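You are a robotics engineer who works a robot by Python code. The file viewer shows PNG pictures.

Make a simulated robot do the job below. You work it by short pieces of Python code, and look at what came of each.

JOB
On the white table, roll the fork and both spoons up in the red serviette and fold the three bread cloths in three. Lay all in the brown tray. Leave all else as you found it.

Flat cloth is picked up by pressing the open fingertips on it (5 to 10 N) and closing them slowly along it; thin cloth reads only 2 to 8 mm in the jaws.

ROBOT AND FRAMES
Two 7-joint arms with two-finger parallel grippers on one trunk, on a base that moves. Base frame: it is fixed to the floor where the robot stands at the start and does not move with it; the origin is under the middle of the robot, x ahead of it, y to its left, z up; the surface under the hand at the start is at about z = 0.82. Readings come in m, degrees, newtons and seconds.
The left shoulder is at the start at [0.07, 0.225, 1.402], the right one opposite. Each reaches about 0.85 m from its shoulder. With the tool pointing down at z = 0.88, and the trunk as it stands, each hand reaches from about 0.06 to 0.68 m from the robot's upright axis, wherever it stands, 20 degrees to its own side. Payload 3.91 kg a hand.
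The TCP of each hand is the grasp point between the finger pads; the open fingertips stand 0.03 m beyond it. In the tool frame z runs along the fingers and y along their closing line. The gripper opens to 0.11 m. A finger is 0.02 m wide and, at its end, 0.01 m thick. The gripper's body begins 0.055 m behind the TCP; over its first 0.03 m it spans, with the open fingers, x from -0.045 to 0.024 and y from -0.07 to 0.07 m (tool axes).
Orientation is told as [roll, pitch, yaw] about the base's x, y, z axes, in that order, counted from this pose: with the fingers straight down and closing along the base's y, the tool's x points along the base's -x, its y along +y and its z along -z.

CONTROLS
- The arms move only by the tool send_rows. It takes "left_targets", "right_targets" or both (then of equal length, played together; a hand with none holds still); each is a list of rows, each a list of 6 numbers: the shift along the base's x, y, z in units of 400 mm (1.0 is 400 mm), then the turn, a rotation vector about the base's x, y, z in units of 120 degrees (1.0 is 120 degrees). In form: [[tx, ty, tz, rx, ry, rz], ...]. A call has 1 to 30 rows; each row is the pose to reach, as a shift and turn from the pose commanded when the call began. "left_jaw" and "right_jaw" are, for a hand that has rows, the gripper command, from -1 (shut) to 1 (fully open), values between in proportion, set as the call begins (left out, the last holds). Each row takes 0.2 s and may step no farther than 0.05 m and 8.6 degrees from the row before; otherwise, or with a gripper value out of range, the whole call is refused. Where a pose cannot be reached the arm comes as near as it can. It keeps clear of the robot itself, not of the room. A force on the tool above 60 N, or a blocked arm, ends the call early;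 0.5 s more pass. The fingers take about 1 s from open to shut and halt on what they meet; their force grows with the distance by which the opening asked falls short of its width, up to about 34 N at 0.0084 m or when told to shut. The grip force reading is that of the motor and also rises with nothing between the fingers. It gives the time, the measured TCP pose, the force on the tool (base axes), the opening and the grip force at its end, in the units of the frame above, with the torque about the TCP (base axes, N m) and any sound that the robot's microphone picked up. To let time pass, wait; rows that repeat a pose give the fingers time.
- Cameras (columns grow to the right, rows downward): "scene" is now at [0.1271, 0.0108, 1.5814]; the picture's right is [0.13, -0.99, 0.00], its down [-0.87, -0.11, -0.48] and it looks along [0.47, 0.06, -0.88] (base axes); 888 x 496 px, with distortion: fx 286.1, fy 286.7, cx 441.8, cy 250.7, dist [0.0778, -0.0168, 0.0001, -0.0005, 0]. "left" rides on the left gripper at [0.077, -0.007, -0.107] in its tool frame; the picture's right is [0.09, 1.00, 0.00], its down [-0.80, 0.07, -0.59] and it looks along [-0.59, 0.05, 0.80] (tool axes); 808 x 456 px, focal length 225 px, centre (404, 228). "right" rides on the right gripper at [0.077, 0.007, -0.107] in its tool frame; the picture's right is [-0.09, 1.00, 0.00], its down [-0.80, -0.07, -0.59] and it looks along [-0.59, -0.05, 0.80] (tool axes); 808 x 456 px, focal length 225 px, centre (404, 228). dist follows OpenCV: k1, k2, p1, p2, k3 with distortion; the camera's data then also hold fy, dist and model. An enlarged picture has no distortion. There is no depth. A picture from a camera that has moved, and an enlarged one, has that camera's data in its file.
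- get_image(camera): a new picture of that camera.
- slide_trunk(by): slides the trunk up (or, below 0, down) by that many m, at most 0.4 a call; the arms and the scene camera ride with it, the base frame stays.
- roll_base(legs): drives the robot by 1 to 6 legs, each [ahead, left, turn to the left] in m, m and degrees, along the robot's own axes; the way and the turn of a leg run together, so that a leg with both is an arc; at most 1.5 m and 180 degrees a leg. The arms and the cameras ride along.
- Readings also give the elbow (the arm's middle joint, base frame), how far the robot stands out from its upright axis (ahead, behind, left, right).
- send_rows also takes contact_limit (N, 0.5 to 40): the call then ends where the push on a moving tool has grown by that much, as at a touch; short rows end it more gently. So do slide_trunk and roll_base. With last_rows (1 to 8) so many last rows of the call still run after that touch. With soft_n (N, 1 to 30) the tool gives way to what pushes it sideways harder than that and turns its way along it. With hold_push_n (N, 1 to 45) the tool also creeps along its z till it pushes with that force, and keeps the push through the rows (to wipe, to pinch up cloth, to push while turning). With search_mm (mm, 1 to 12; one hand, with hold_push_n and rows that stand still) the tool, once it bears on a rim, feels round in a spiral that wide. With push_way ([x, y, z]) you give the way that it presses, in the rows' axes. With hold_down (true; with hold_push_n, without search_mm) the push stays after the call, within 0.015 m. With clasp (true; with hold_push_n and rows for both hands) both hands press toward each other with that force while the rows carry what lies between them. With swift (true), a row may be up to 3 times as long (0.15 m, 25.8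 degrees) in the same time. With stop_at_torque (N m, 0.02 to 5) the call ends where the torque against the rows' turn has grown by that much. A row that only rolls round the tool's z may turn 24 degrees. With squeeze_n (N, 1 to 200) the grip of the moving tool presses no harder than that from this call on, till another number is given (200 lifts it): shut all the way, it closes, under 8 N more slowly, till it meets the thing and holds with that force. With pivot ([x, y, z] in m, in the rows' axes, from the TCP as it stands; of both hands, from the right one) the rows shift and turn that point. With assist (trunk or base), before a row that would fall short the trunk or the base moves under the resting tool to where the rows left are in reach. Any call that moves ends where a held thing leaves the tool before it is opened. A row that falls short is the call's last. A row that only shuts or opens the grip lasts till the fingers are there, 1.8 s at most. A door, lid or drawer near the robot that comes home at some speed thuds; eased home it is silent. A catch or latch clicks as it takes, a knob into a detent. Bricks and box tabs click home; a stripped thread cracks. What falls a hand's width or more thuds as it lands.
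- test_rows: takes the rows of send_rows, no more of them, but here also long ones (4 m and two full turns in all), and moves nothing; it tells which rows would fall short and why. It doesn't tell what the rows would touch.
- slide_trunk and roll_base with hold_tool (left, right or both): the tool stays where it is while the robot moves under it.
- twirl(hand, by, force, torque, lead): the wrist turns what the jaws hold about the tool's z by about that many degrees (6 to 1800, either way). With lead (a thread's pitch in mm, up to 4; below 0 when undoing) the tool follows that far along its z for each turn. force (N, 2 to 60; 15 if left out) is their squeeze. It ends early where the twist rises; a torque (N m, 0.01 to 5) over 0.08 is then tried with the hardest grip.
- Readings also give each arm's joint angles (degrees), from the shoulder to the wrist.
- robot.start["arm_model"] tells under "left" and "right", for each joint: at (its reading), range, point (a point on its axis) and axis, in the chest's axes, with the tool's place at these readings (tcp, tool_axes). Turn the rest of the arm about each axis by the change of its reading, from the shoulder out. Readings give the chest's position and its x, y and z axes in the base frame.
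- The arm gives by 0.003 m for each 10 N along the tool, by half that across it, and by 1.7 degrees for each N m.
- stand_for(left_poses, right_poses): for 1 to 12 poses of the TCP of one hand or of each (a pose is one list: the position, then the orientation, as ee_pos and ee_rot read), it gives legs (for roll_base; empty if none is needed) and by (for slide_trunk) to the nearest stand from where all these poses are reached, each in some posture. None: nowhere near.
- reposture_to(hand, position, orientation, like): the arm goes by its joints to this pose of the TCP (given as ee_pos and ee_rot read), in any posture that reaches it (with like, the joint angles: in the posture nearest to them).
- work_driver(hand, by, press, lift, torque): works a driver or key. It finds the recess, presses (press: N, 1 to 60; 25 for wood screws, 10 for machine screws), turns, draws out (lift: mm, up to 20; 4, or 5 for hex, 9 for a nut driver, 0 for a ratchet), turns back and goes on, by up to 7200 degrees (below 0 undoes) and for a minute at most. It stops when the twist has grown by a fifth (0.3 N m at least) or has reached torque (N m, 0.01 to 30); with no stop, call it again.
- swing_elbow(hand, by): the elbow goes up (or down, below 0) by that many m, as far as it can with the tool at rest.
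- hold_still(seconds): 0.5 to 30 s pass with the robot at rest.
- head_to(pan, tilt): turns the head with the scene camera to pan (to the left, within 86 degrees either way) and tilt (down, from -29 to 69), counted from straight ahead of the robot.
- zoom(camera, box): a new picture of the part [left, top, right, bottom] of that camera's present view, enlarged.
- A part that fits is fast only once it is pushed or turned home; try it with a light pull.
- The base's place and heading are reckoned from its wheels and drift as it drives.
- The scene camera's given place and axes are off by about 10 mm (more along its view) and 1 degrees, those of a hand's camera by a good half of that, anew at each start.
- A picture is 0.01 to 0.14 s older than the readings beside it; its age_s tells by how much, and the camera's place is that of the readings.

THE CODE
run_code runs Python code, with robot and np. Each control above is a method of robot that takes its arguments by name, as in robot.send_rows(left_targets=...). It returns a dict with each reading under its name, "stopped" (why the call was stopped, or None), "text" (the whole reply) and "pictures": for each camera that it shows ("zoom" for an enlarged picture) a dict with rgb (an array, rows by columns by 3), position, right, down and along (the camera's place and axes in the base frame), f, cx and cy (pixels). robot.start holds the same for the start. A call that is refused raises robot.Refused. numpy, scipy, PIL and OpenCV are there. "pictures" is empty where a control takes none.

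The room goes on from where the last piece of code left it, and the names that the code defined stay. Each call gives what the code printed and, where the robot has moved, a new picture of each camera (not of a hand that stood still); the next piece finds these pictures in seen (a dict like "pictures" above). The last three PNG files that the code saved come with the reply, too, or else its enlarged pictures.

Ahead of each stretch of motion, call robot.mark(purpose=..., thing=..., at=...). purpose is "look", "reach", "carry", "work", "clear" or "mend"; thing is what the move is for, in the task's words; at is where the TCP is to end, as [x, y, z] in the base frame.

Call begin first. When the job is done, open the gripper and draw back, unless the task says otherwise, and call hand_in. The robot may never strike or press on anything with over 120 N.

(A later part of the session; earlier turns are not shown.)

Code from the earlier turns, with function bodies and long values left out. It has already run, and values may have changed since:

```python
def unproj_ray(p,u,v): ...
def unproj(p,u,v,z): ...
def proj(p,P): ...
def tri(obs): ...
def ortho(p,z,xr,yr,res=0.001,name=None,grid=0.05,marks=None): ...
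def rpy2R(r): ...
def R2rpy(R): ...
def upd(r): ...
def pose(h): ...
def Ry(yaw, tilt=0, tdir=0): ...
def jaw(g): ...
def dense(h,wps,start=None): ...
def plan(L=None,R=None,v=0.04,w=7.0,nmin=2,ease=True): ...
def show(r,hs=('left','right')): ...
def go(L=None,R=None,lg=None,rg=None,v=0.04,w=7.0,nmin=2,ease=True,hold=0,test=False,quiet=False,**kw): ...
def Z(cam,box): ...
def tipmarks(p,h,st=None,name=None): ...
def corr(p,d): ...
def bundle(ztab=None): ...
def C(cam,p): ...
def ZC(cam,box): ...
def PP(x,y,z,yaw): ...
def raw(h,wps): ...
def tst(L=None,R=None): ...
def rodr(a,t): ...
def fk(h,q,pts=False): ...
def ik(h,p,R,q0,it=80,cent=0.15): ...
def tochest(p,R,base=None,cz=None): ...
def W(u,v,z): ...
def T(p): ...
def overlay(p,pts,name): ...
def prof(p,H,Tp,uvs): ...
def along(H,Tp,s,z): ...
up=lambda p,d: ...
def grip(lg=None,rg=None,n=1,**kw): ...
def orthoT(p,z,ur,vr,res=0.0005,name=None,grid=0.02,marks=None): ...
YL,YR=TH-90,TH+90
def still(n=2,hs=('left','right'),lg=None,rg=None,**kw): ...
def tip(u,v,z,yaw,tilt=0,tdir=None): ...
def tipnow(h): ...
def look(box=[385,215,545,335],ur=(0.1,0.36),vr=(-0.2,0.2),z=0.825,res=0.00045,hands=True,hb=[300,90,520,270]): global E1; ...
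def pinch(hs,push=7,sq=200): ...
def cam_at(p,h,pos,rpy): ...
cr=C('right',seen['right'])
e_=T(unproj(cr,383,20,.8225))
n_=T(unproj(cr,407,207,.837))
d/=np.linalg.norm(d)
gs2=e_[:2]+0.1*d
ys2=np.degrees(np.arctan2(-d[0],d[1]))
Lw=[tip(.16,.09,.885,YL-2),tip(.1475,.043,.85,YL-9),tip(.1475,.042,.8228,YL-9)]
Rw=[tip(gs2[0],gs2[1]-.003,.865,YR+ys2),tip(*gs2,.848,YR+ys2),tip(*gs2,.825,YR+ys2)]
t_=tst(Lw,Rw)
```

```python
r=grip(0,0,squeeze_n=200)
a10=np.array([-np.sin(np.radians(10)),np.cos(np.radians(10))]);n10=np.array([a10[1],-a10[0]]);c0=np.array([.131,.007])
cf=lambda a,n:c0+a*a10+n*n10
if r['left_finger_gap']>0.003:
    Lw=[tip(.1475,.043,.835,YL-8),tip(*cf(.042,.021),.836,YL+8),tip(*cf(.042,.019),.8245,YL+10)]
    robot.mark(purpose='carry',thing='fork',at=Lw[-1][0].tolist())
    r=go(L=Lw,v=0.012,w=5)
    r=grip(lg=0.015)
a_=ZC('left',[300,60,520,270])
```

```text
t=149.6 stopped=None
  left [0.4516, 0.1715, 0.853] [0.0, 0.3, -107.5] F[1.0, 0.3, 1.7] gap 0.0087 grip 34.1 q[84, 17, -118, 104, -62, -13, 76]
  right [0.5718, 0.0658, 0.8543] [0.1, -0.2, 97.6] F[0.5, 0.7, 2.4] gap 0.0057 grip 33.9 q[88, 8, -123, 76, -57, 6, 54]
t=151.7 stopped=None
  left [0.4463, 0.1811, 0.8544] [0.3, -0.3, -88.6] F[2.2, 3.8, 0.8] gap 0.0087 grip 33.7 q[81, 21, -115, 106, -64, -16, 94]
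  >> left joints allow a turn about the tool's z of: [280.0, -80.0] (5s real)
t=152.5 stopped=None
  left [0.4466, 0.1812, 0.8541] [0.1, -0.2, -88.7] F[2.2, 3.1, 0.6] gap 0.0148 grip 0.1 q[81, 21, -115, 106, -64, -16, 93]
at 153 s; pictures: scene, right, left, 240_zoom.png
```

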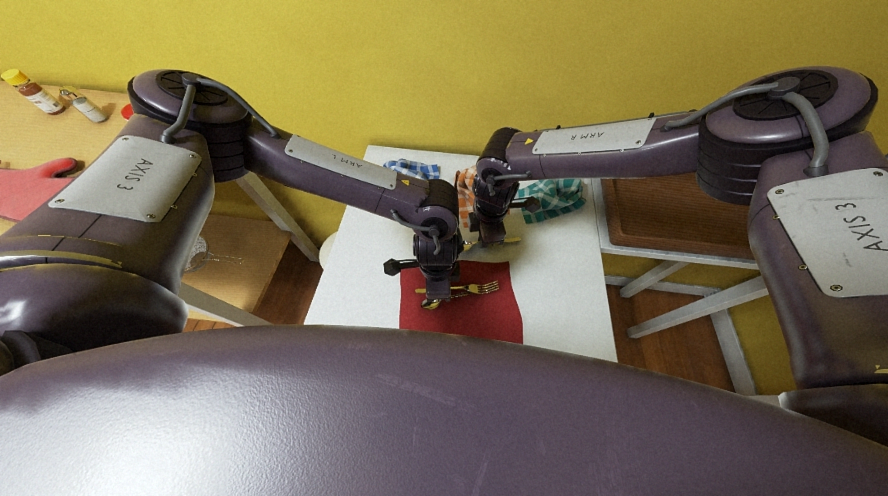

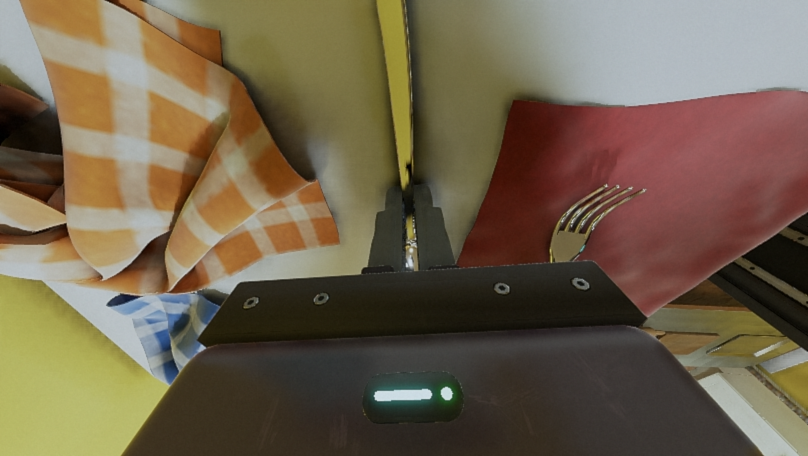

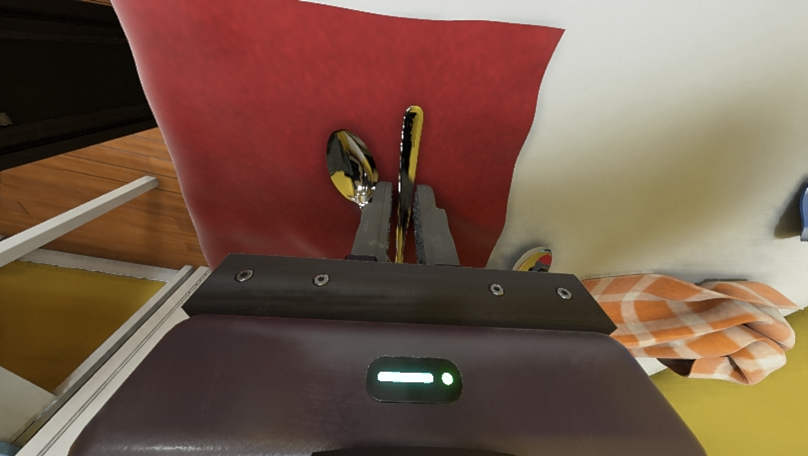

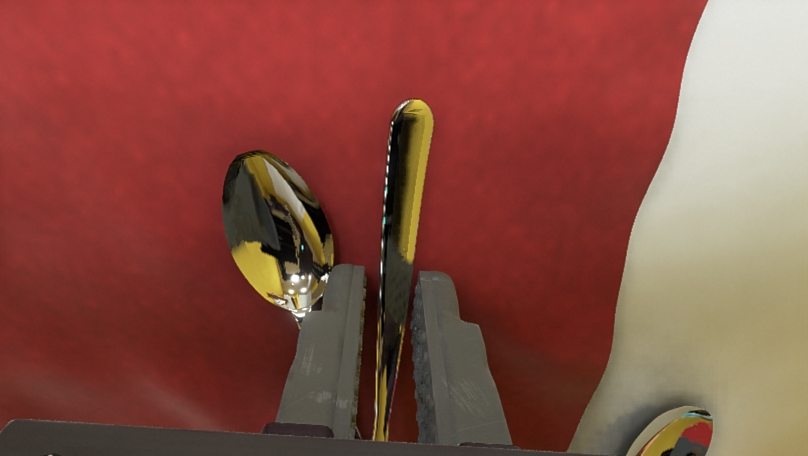

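```python
Lw=[tip(*cf(.044,.019),.862,YL+10),tip(*cf(.12,.045),.88,YL+10),tip(*cf(.145,.062),.875,YL+10),tip(*cf(.145,.064),.87,YL+10)]
Rw=[tip(*gs2,.85,YR+16),tip(.235,-.03,.872,YR+13),tip(*cf(.004,.003),.862,YR+10),tip(*cf(.004,-.003),.839,YR+10)]
t_=tst(Lw,Rw)
if 'every row' in t_['text']:
    robot.mark(purpose='carry',thing='big spoon',at=Rw[-1][0].tolist())
    r=go(Lw,Rw,v=0.028)
    r=grip(lg=0.031,rg=0.018)
    robot.mark(purpose='reach',thing='red serviette',at=tip(*cf(-.113,.062),.85,YR+10)[0].tolist())
    r=go([tip(*cf(.143,.064),.868,YL+10),tip(*cf(.125,.064),.86,YL+10),tip(*cf(.114,.064),.85,YL+10)],[tip(*cf(.003,-.003),.868,YR+10),tip(*cf(-.08,.045),.872,YR+10),tip(*cf(-.114,.062),.85,YR+10)],v=0.03)
    look(box=[385,225,545,345],ur=(0.05,0.29),res=0.00045,hb=[280,80,560,270])
```

```text
every row is in reach
t=155.4 stopped=None
  left [0.4892, 0.286, 0.9004] [0.1, 0.1, -88.7] F[-0.8, 1.7, 0.2] gap 0.0148 grip 0.0 q[92, 42, -117, 116, -66, -10, 81]
  right [0.4251, 0.1427, 0.8696] [-0.1, 0.4, 91.4] F[-0.2, 0.5, 0.4] gap 0.0057 grip 34.1 q[88, 5, -119, 103, -62, -8, 86]
  >> left joints allow a turn about the tool's z of: [260.0, -90.0] | right joints allow a turn about the tool's z of: [90.0, -190.0] (7s real)
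t=157.1 stopped=None
  left [0.4885, 0.2853, 0.8998] [0.0, 0.1, -88.7] F[0.4, 1.6, 0.4] gap 0.0308 grip 0.1 q[91, 42, -117, 116, -66, -10, 81]
  right [0.4252, 0.1418, 0.8697] [0.0, 0.4, 91.4] F[0.4, -0.2, 1.2] gap 0.0179 grip 0.0 q[88, 6, -119, 103, -63, -8, 86]
t=159.4 stopped=None
  left [0.4902, 0.2538, 0.8805] [0.0, 0.1, -88.7] F[0.3, 2.4, 0.6] gap 0.0308 grip 0.0 q[88, 35, -116, 110, -65, -11, 83]
  right [0.4926, 0.026, 0.8795] [0.0, -0.1, 91.3] F[-0.6, 2.9, 1.6] gap 0.0179 grip 0.1 q[94, 23, -123, 101, -59, -3, 66]
  >> left joints allow a turn about the tool's z of: [260.0, -90.0] | right joints allow a turn about the tool's z of: [110.0, -250.0] (2s real)
at 159 s; pictures: scene, right, left, o1.png, a.png, b.png
```

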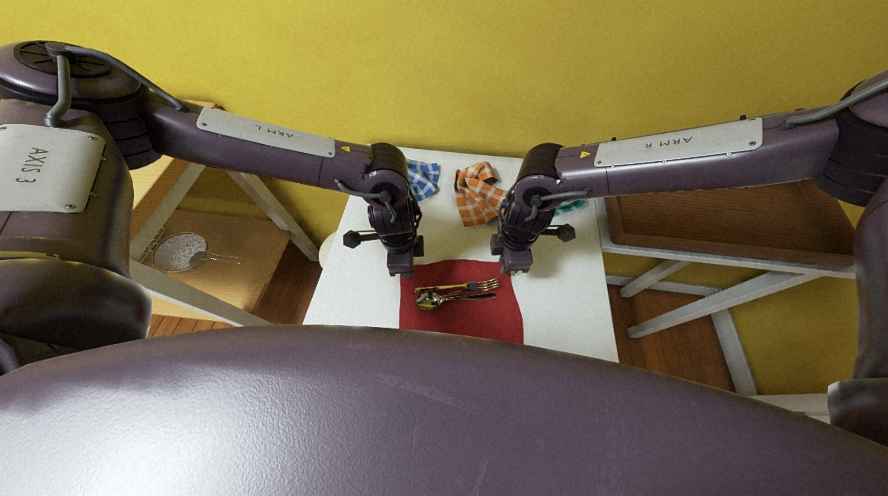

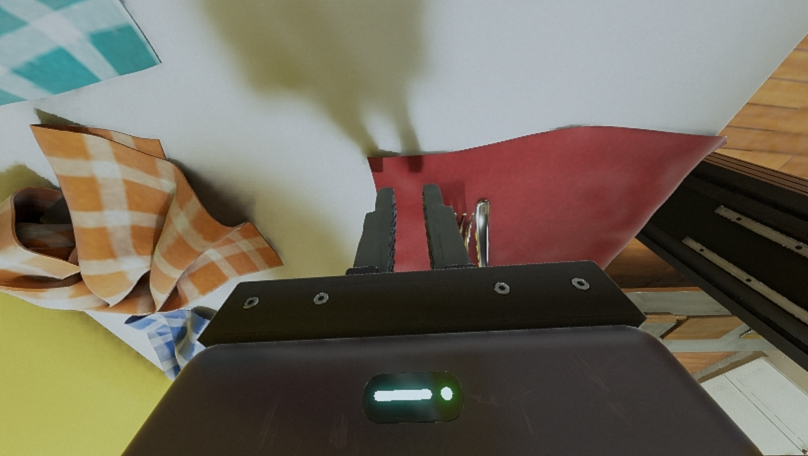

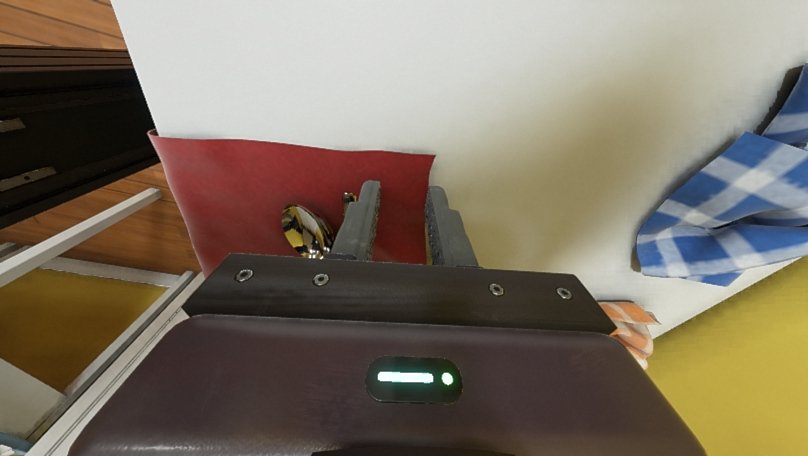

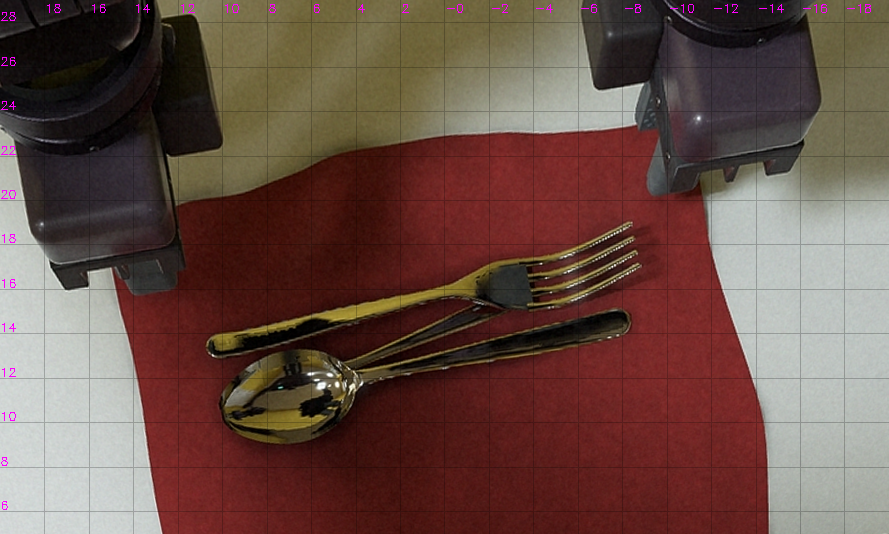

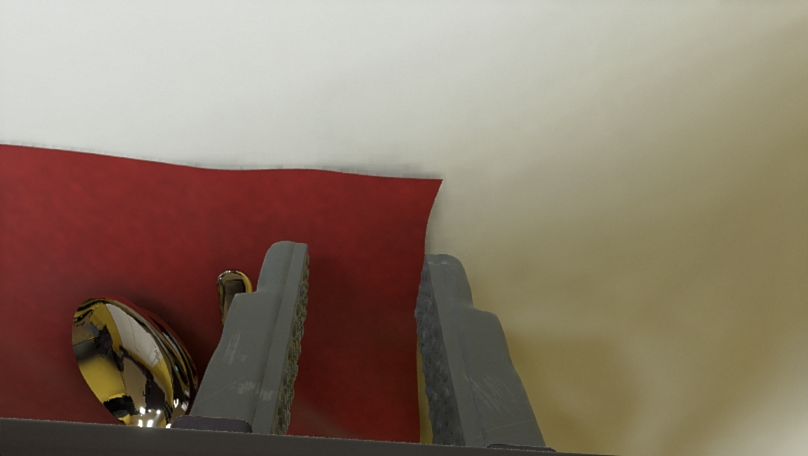

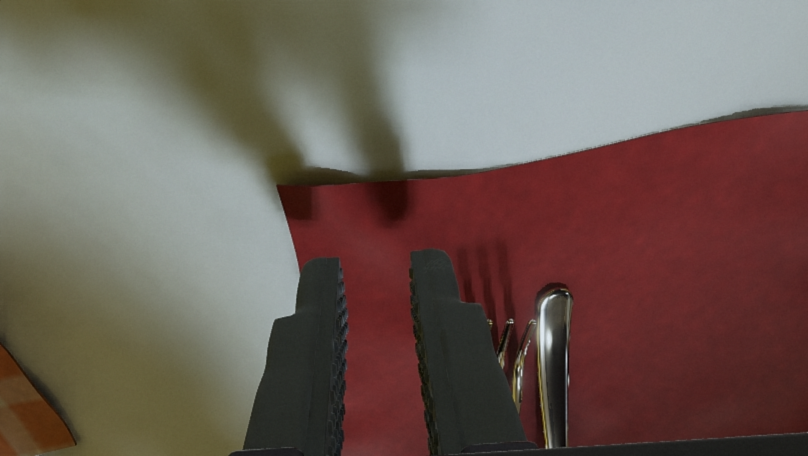

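```python
cl,cr=C('left',seen['left']),C('right',seen['right'])
tocf=lambda t:np.array([(t[:2]-c0)@a10,(t[:2]-c0)@n10])
for p,uv in [(cl,(435,154)),(cl,(429,180)),(cr,(367,157)),(cr,(375,185))]: print(tocf(T(unproj(p,*uv,.8225))))
robot.mark(purpose='work',thing='red serviette',at=tip(*cf(.116,.062),.8215,YL+10)[0].tolist())
r=go([tip(*cf(.116,.0625),.823,YL+10)],[tip(*cf(-.116,.0615),.823,YR+10)],rg=0.031,v=0.009,nmin=4)
r=pinch(('left','right'),sq=20)
look(box=[385,225,545,345],ur=(0.05,0.29),res=0.00045,hb=[320,120,500,270])
```

```text
[0.1358 0.0847]
[0.1153 0.0835]
[-0.136   0.0901]
[-0.1137  0.0879]
t=161.0 stopped=None
  left [0.4885, 0.2564, 0.8528] [0.0, 0.1, -88.7] F[1.7, 1.4, 0.3] gap 0.0308 grip 0.0 q[84, 35, -118, 108, -62, -14, 81]
  right [0.493, 0.0248, 0.8532] [0.0, -0.1, 91.3] F[0.0, -0.2, 1.3] gap 0.0308 grip 0.0 q[90, 22, -124, 98, -56, -4, 65]
  >> left joints allow a turn about the tool's z of: [260.0, -100.0] | right joints allow a turn about the tool's z of: [120.0, -250.0] (3s real)
t=161.8 stopped=None
  left [0.4886, 0.2562, 0.8514] [0.1, 0.1, -88.7] F[1.3, 2.7, 8.7] gap 0.0308 grip 0.1 q[84, 34, -118, 107, -62, -14, 80]
  right [0.493, 0.025, 0.8517] [-0.1, 0.0, 91.3] F[0.2, 0.2, 8.8] gap 0.0308 grip 0.0 q[90, 22, -124, 97, -56, -4, 64]
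t=164.3 stopped=None
  left [0.4887, 0.2561, 0.8514] [0.1, -0.3, -88.7] F[1.5, 1.1, 9.0] gap 0.0019 grip 20.6 q[84, 35, -118, 107, -61, -14, 80]
  right [0.4926, 0.025, 0.8517] [-0.2, -0.1, 91.1] F[-0.6, 1.5, 8.1] gap 0.0023 grip 20.3 q[90, 22, -124, 98, -56, -5, 64]
at 164 s; pictures: scene, right, left, o1.png, a.png, b.png
```

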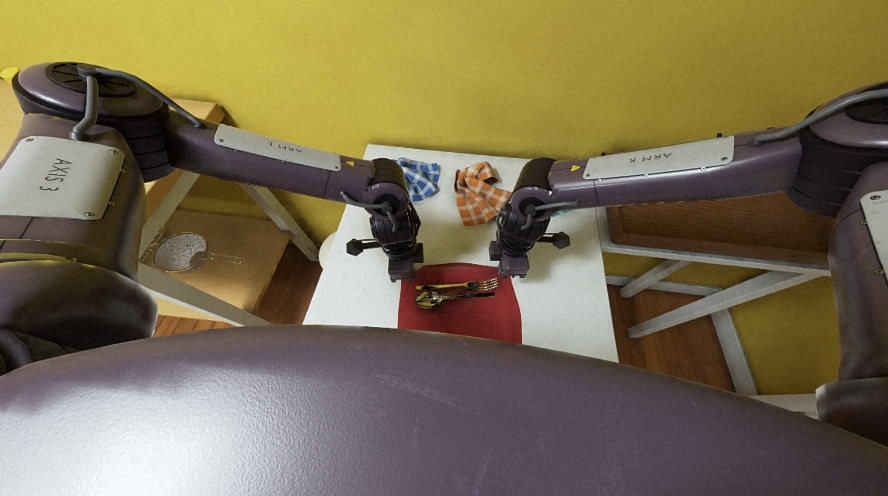

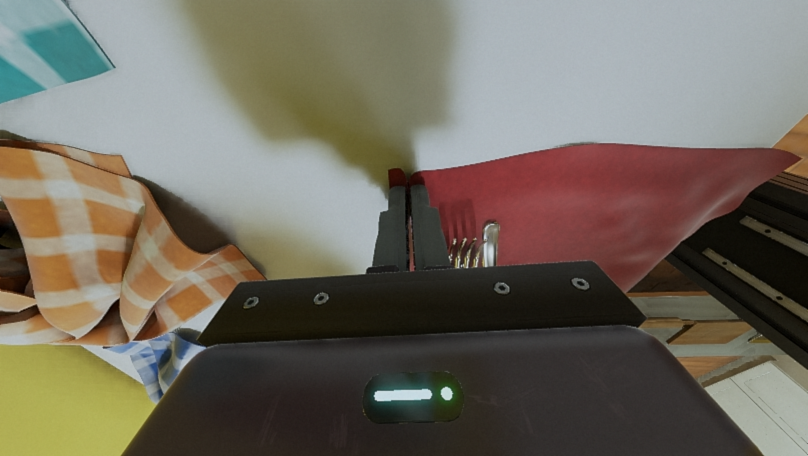

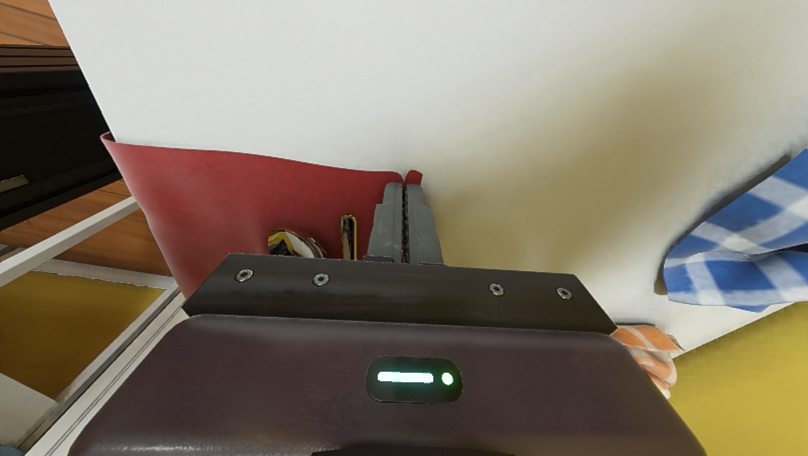

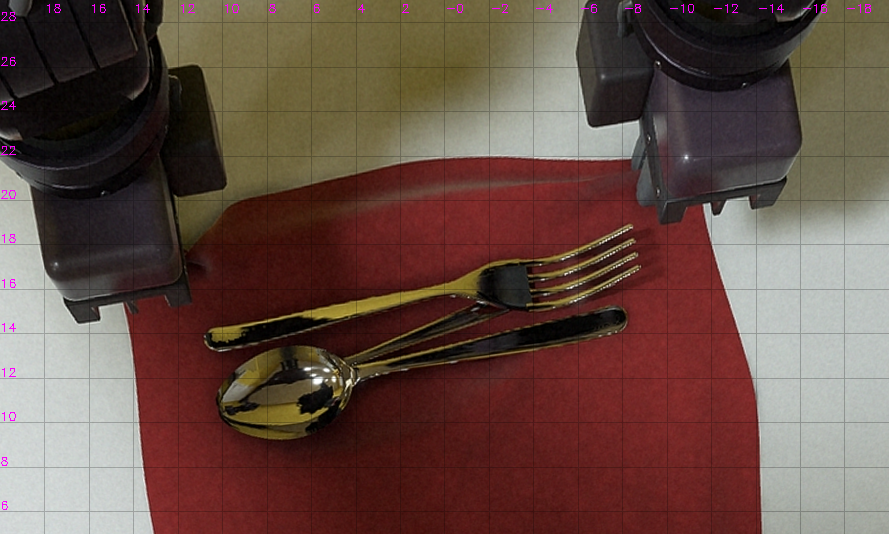

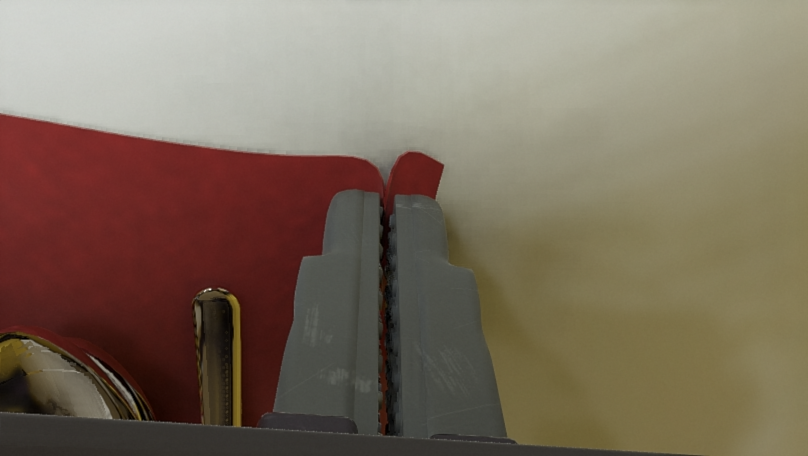

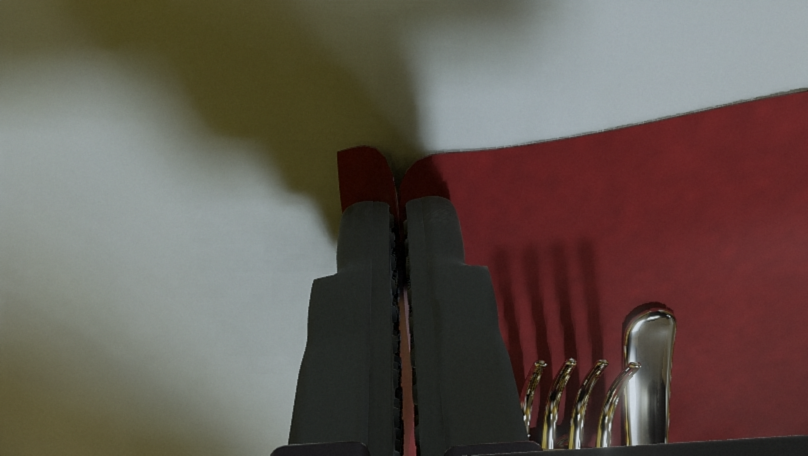

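```python
Lw=[tip(.19,.131,.8245,YL+9),tip(.278,.124,.8245,YL)];Rw=[tip(.222,-.099,.8245,YR+9),tip(.278,-.116,.8245,YR)]
robot.mark(purpose='work',thing='red serviette',at=Lw[-1][0].tolist())
r=go(Lw,Rw,v=0.013,w=3)
look(box=[385,215,545,345],ur=(0.03,0.32),res=0.00045,hb=[100,90,720,280])
```

```text
t=166.8 stopped=None
  left [0.5919, 0.2317, 0.8518] [0.0, 0.2, -99.0] F[-0.5, -0.5, 2.1] gap 0.0019 grip 20.5 q[86, 25, -118, 84, -61, -1, 60]
  right [0.5553, -0.0047, 0.8523] [0.3, -0.2, 81.3] F[-1.9, 3.2, 0.4] gap 0.0023 grip 20.8 q[89, 21, -122, 84, -58, 2, 64]
  >> left joints allow a turn about the tool's z of: [250.0, -120.0] | right joints allow a turn about the tool's z of: [120.0, -250.0] (17s real)
at 167 s; pictures: scene, right, left, o1.png, a.png, b.png
```

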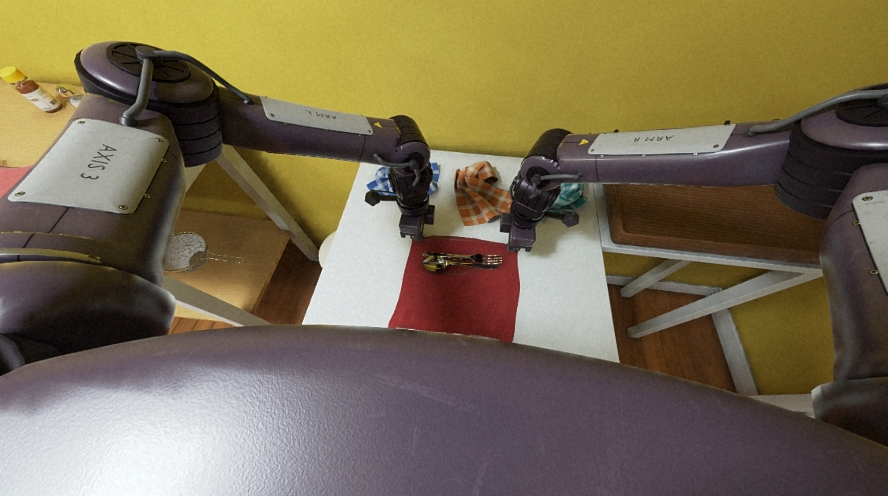

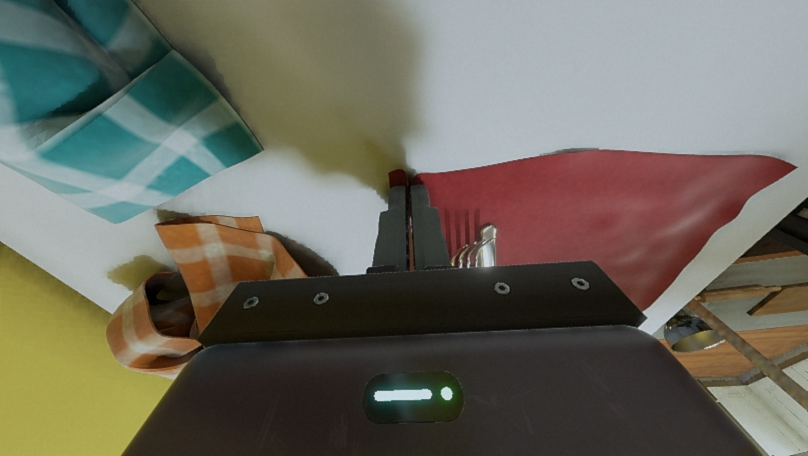

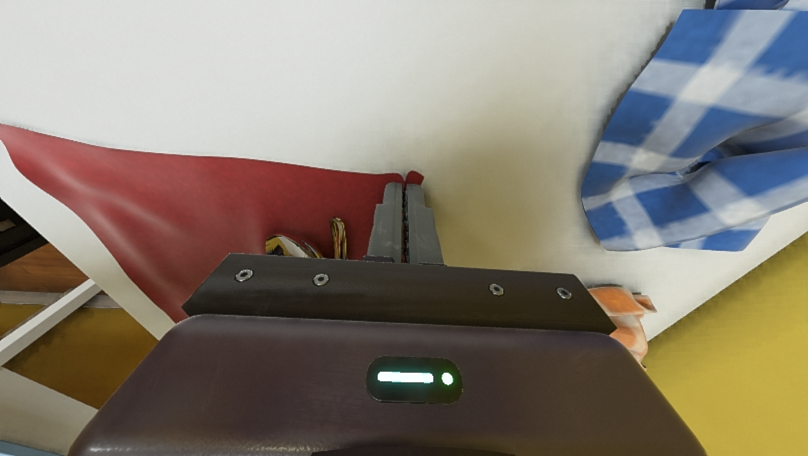

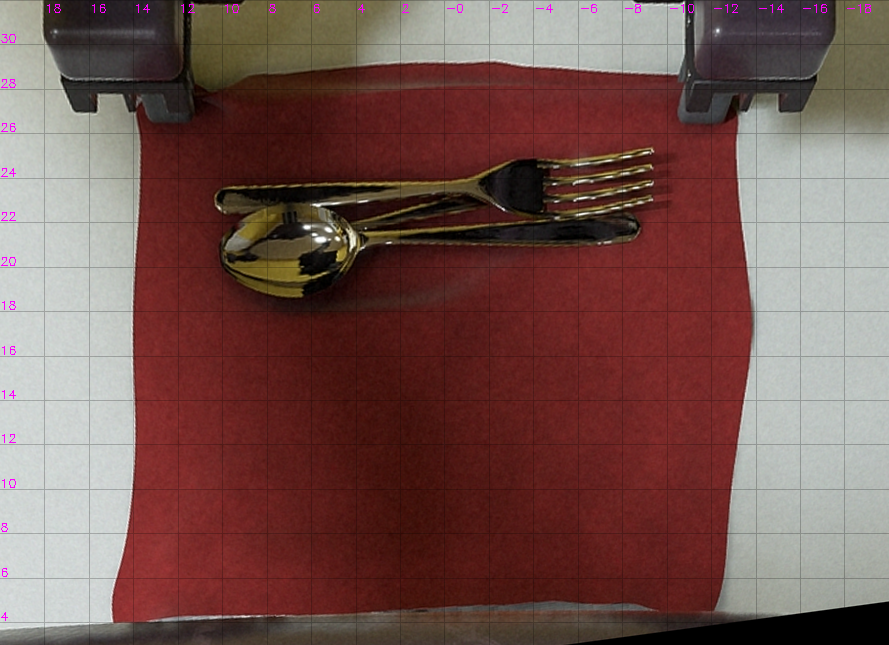

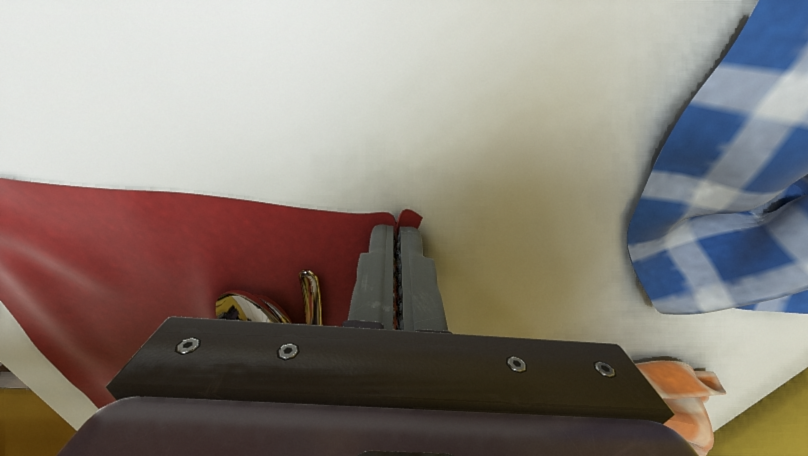

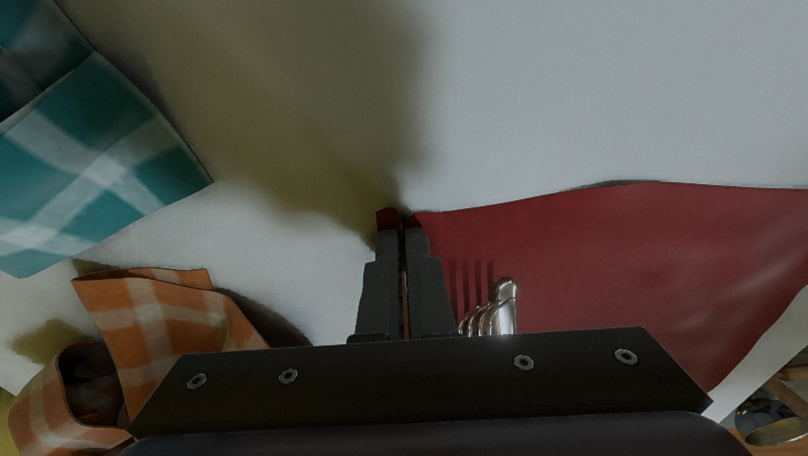

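```python
path=[(0.273,0.84,3),(0.252,0.86,12),(0.22,0.865,25),(0.186,0.85,37)]
Lw=[tip(u,.123,z,YL,t) for u,z,t in path];Rw=[tip(u-0.002,-.115,z-0.002,YR,t) for u,z,t in path]
robot.mark(purpose='work',thing='red serviette',at=Lw[-1][0].tolist())
r=go(Lw,Rw,v=0.016,w=5)
robot.mark(purpose='clear',thing='red serviette',at=W(.08,.12,.9).tolist())
r=grip(0.028,0.028)
Lw=[tip(.158,.124,.858,YL,34),tip(.12,.126,.872,YL,18),tip(.075,.128,.875,YL,0)];Rw=[tip(.156,-.115,.856,YR,34),tip(.12,-.112,.872,YR,18),tip(.07,-.105,.875,YR,0)]
r=go(Lw,Rw,v=0.025,w=7)
look(box=[385,215,545,345],ur=(0.03,0.29),res=0.00045,hb=[200,90,620,280])
```

```text
t=169.2 stopped=None
  left [0.4825, 0.2494, 0.8733] [36.8, -0.3, -98.6] F[1.1, -0.9, 0.5] gap 0.0019 grip 21.3 q[85, 34, -130, 125, -45, -63, 77]
  right [0.4444, 0.0128, 0.8724] [-37.0, 0.2, 81.3] F[2.9, 0.3, 0.9] gap 0.0023 grip 21.0 q[84, 28, -129, 123, -55, -63, 88]
  >> left joints allow a turn about the tool's z of: [270.0, -290.0] | right joints allow a turn about the tool's z of: [290.0, -280.0] (17s real)
t=171.0 stopped=None
  left [0.4827, 0.2494, 0.8729] [37.1, 0.0, -98.7] F[3.4, -0.2, -0.9] gap 0.0277 grip 0.0 q[84, 34, -130, 124, -45, -64, 77]
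  right [0.4445, 0.0129, 0.8714] [-37.4, 0.2, 81.3] F[2.2, -0.2, 2.3] gap 0.0281 grip 0.0 q[84, 27, -129, 123, -54, -63, 88]
t=172.9 stopped=None
  left [0.391, 0.2666, 0.9062] [-0.2, 0.0, -98.8] F[2.5, 1.1, -0.5] gap 0.0277 grip 0.1 q[86, 39, -114, 130, -71, -19, 88]
  right [0.3515, 0.0383, 0.9057] [0.2, 0.0, 81.1] F[2.0, 0.5, 0.9] gap 0.0281 grip 0.1 q[87, 32, -114, 129, -71, -18, 95]
  >> left joints allow a turn about the tool's z of: [270.0, -80.0] | right joints allow a turn about the tool's z of: [80.0, -280.0] (2s real)
at 173 s; pictures: scene, right, left, o1.png, a.png, b.png
```

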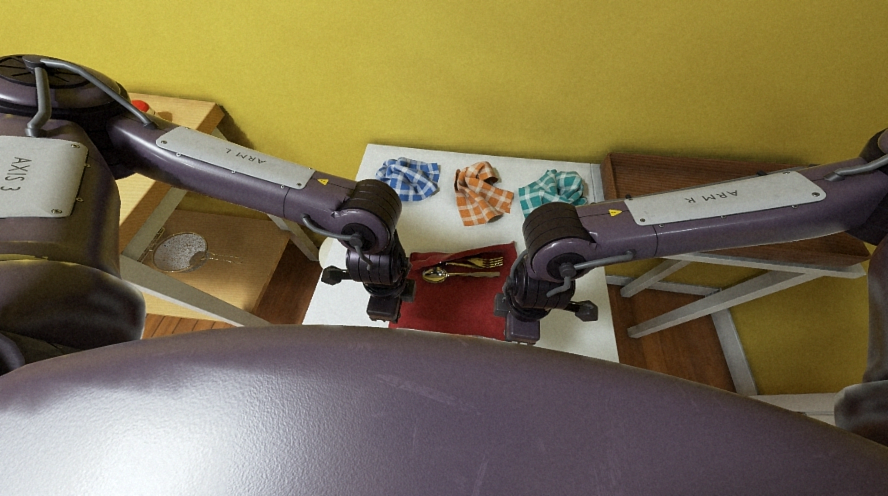

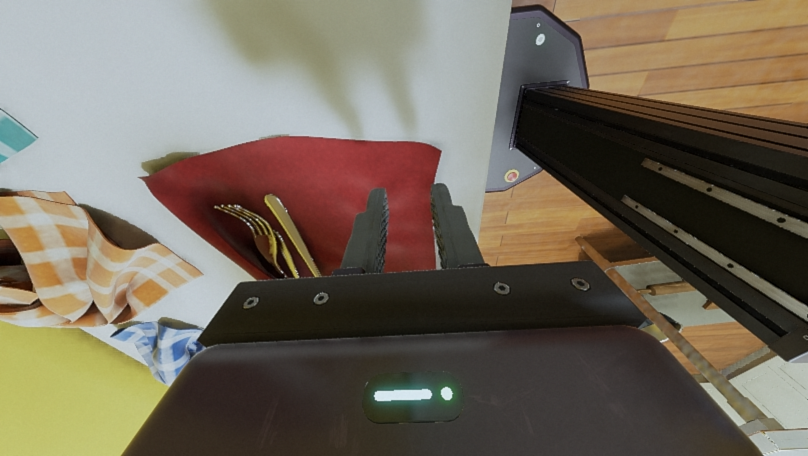

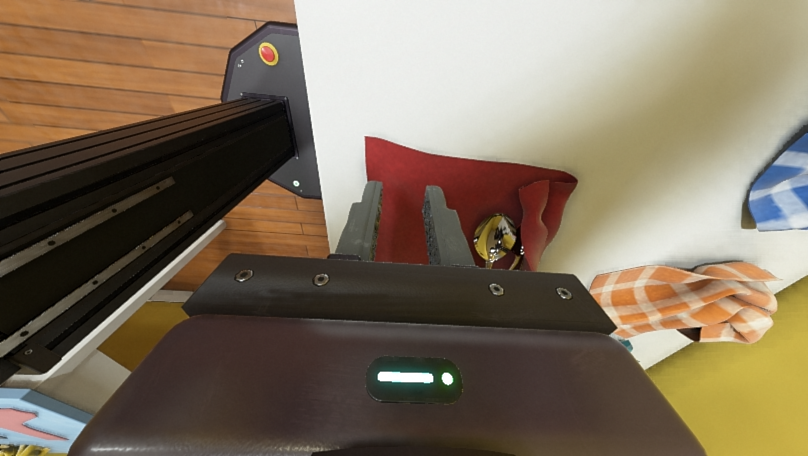

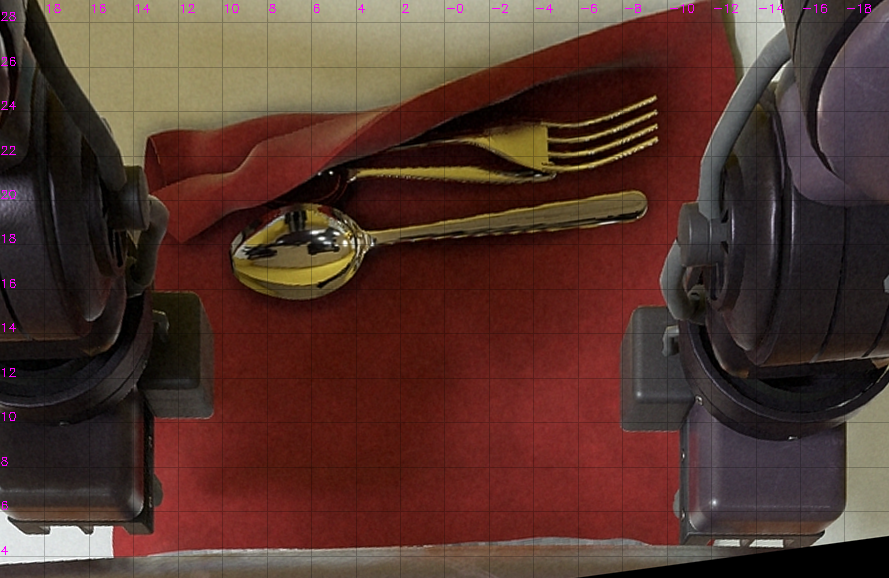

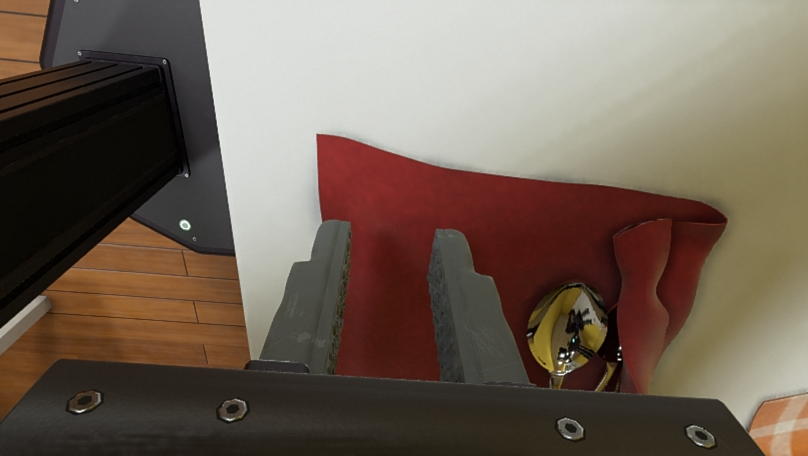

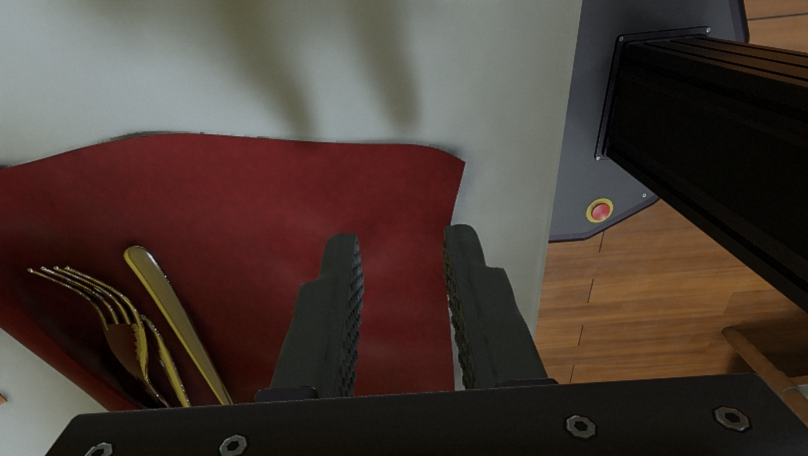

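```python
s_=ZC('scene',[400,240,475,290]);a_=ZC('left',[470,155,600,265])
```

```text
at 173 s; pictures: 269_zoom.png, 270_zoom.png
```

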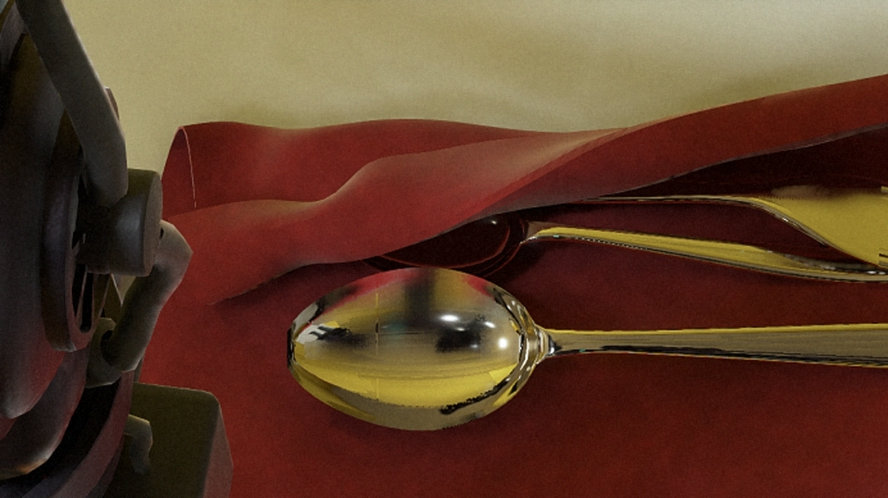

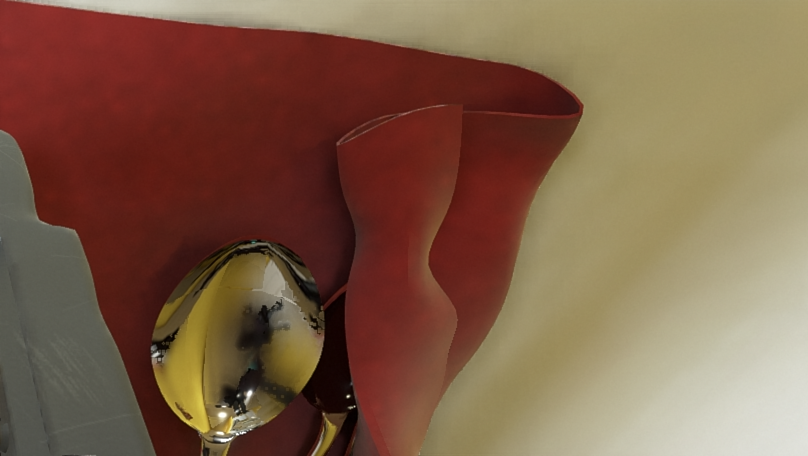

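```python
def epi(pa,uva,pb,zs):
    for z in zs:
        X=unproj(pa,*uva,z);print('   z',z,T(X)[:2].round(3),proj(pb,X)[0].round(0))
for n,uv in dict(bulge=(457,320),notch=(429,260),corner=(462,105),nose=(337,145),nose2=(354,235),crease=(583,107),teaTip=(345,288)).items():
    print(n);epi(a_,uv,s_,(0.825,0.835,0.845,0.855))
```

```text
bulge
   z 0.825 [0.231 0.071] [424. 148.]
   z 0.835 [0.222 0.078] [390. 157.]
   z 0.845 [0.213 0.085] [354. 167.]
   z 0.855 [0.205 0.092] [318. 177.]
notch
   z 0.825 [0.215 0.088] [347. 194.]
   z 0.835 [0.207 0.094] [316. 202.]
   z 0.845 [0.2   0.101] [283. 210.]
   z 0.855 [0.192 0.107] [249. 218.]
corner
   z 0.825 [0.204 0.128] [183. 215.]
   z 0.835 [0.197 0.132] [157. 222.]
   z 0.845 [0.19  0.136] [131. 229.]
   z 0.855 [0.182 0.14 ] [104. 236.]
nose
   z 0.825 [0.181 0.116] [213. 305.]
   z 0.835 [0.175 0.121] [186. 309.]
   z 0.845 [0.169 0.125] [158. 312.]
   z 0.855 [0.163 0.13 ] [129. 316.]
nose2
   z 0.825 [0.194 0.094] [313. 267.]
   z 0.835 [0.188 0.099] [282. 272.]
   z 0.845 [0.181 0.105] [250. 277.]
   z 0.855 [0.174 0.111] [218. 283.]
crease
   z 0.825 [0.231 0.13 ] [195. 121.]
   z 0.835 [0.222 0.134] [169. 131.]
   z 0.845 [0.213 0.138] [143. 142.]
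   z 0.855 [0.204 0.141] [115. 153.]
teaTip
   z 0.825 [0.198 0.078] [376. 260.]
   z 0.835 [0.191 0.085] [343. 265.]
   z 0.845 [0.184 0.092] [309. 270.]
   z 0.855 [0.177 0.098] [274. 276.]
at 173 s; pictures: none, as the robot has not moved
```

```python
Lw=[tip(.17,.06,.885,YL),tip(.25,-.035,.875,YL),tip(.259,-.04,.845,YL),tip(.259,-.035,.827,YL)]
t_=tst(Lw)
robot.mark(purpose='mend',thing='red serviette',at=tip(.285,.13,.83,YL)[0].tolist())
r=go(Lw,lg=0.002,v=0.04)
r=go([tip(.256,.03,.8265,YL),tip(.26,.085,.8265,YL),tip(.285,.125,.828,YL),tip(.295,.15,.875,YL)],v=0.02)
look(box=[385,215,545,345],ur=(0.08,0.33),res=0.00045,hb=[200,90,620,280])
```

```text
every row is in reach
t=175.2 stopped=None
  left [0.5488, 0.0778, 0.8565] [-0.1, 0.0, -98.7] F[0.5, 2.0, -0.9] gap 0.0 grip 25.0 q[81, 1, -111, 70, -67, -2, 70]
  >> left joints allow a turn about the tool's z of: [270.0, -110.0] (4s real)
t=178.2 stopped=None
  left [0.6132, 0.2563, 0.9052] [0.3, -0.1, -98.8] F[2.7, 0.2, -0.3] gap 0.0 grip 24.9 q[91, 30, -113, 87, -67, 1, 57]
  >> left joints allow a turn about the tool's z of: [240.0, -120.0] (11s real)
at 178 s; pictures: scene, left, o1.png, a.png, b.png
```

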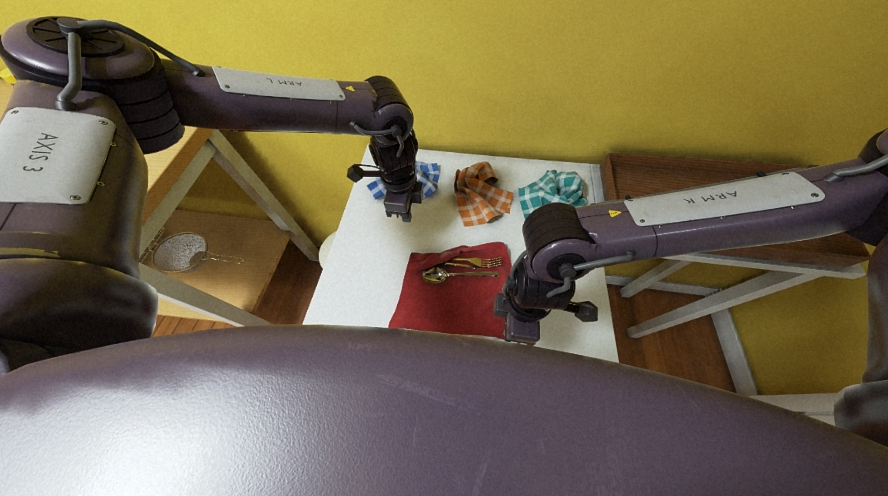

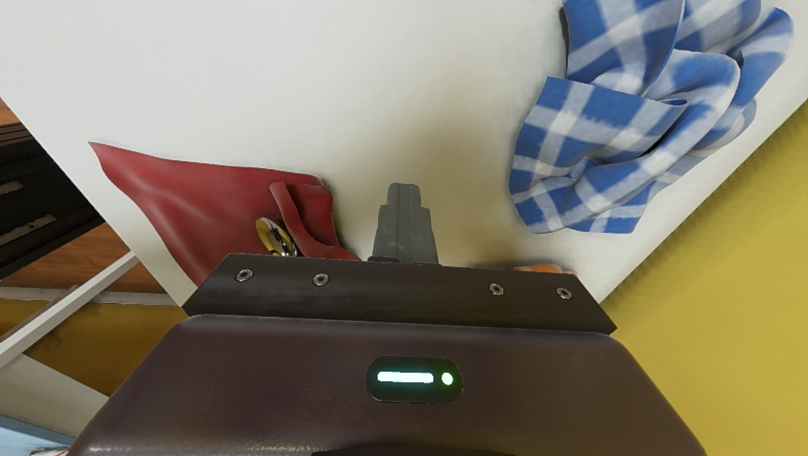

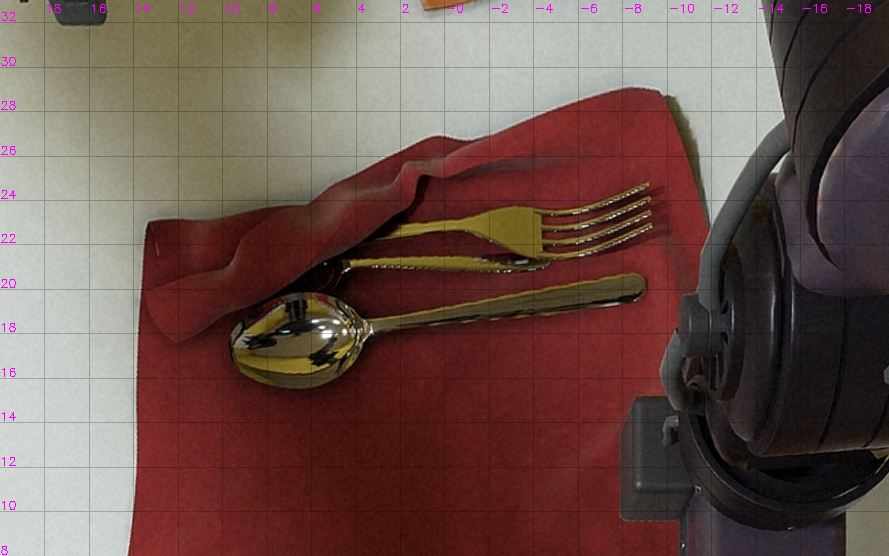

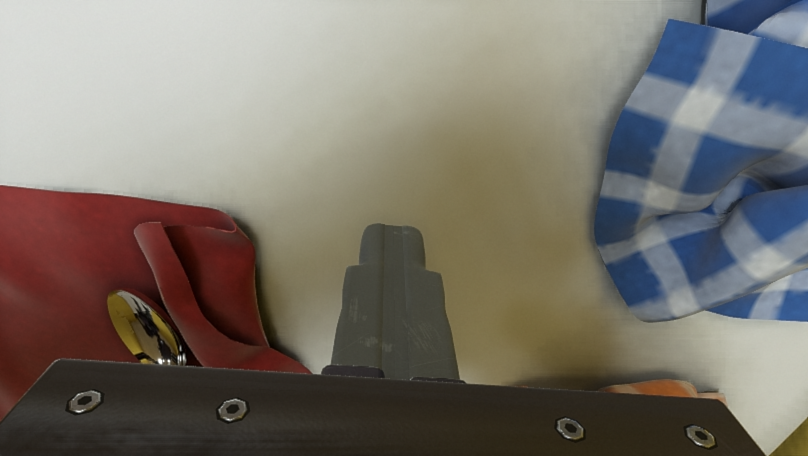

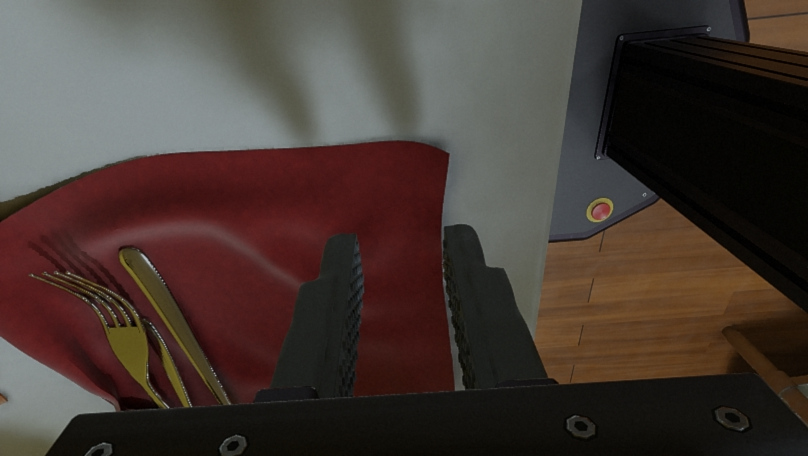

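```python
s_=ZC('scene',[402,235,477,285]);a_=ZC('left',[250,165,380,265])
for n,uv in dict(corner=(283,182),nose=(269,186),e1=(292,212),e2=(303,232),e3=(322,244),e4=(340,247)).items():
    print(n);epi(C('left',seen['left']),uv,s_,(0.825,0.835,0.845,0.855))
```

```text
corner
   z 0.825 [0.19 0.13] [146. 319.]
   z 0.835 [0.195 0.135] [125. 280.]
   z 0.845 [0.2  0.14] [104. 240.]
   z 0.855 [0.206 0.145] [ 82. 199.]
nose
   z 0.825 [0.176 0.125] [156. 371.]
   z 0.835 [0.182 0.13 ] [134. 329.]
   z 0.845 [0.188 0.136] [112. 286.]
   z 0.855 [0.194 0.141] [ 90. 243.]
e1
   z 0.825 [0.191 0.098] [274. 329.]
   z 0.835 [0.196 0.105] [247. 290.]
   z 0.845 [0.202 0.112] [219. 249.]
   z 0.855 [0.207 0.119] [191. 208.]
e2
   z 0.825 [0.197 0.074] [375. 318.]
   z 0.835 [0.202 0.082] [344. 279.]
   z 0.845 [0.207 0.09 ] [311. 239.]
   z 0.855 [0.212 0.098] [279. 199.]
e3
   z 0.825 [0.215 0.059] [446. 262.]
   z 0.835 [0.219 0.068] [411. 226.]
   z 0.845 [0.223 0.077] [376. 189.]
   z 0.855 [0.227 0.086] [340. 151.]
e4
   z 0.825 [0.234 0.056] [467. 196.]
   z 0.835 [0.237 0.065] [432. 163.]
   z 0.845 [0.24  0.074] [396. 130.]
   z 0.855 [0.243 0.083] [360.  95.]
at 178 s; pictures: 278_zoom.png, 279_zoom.png
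```

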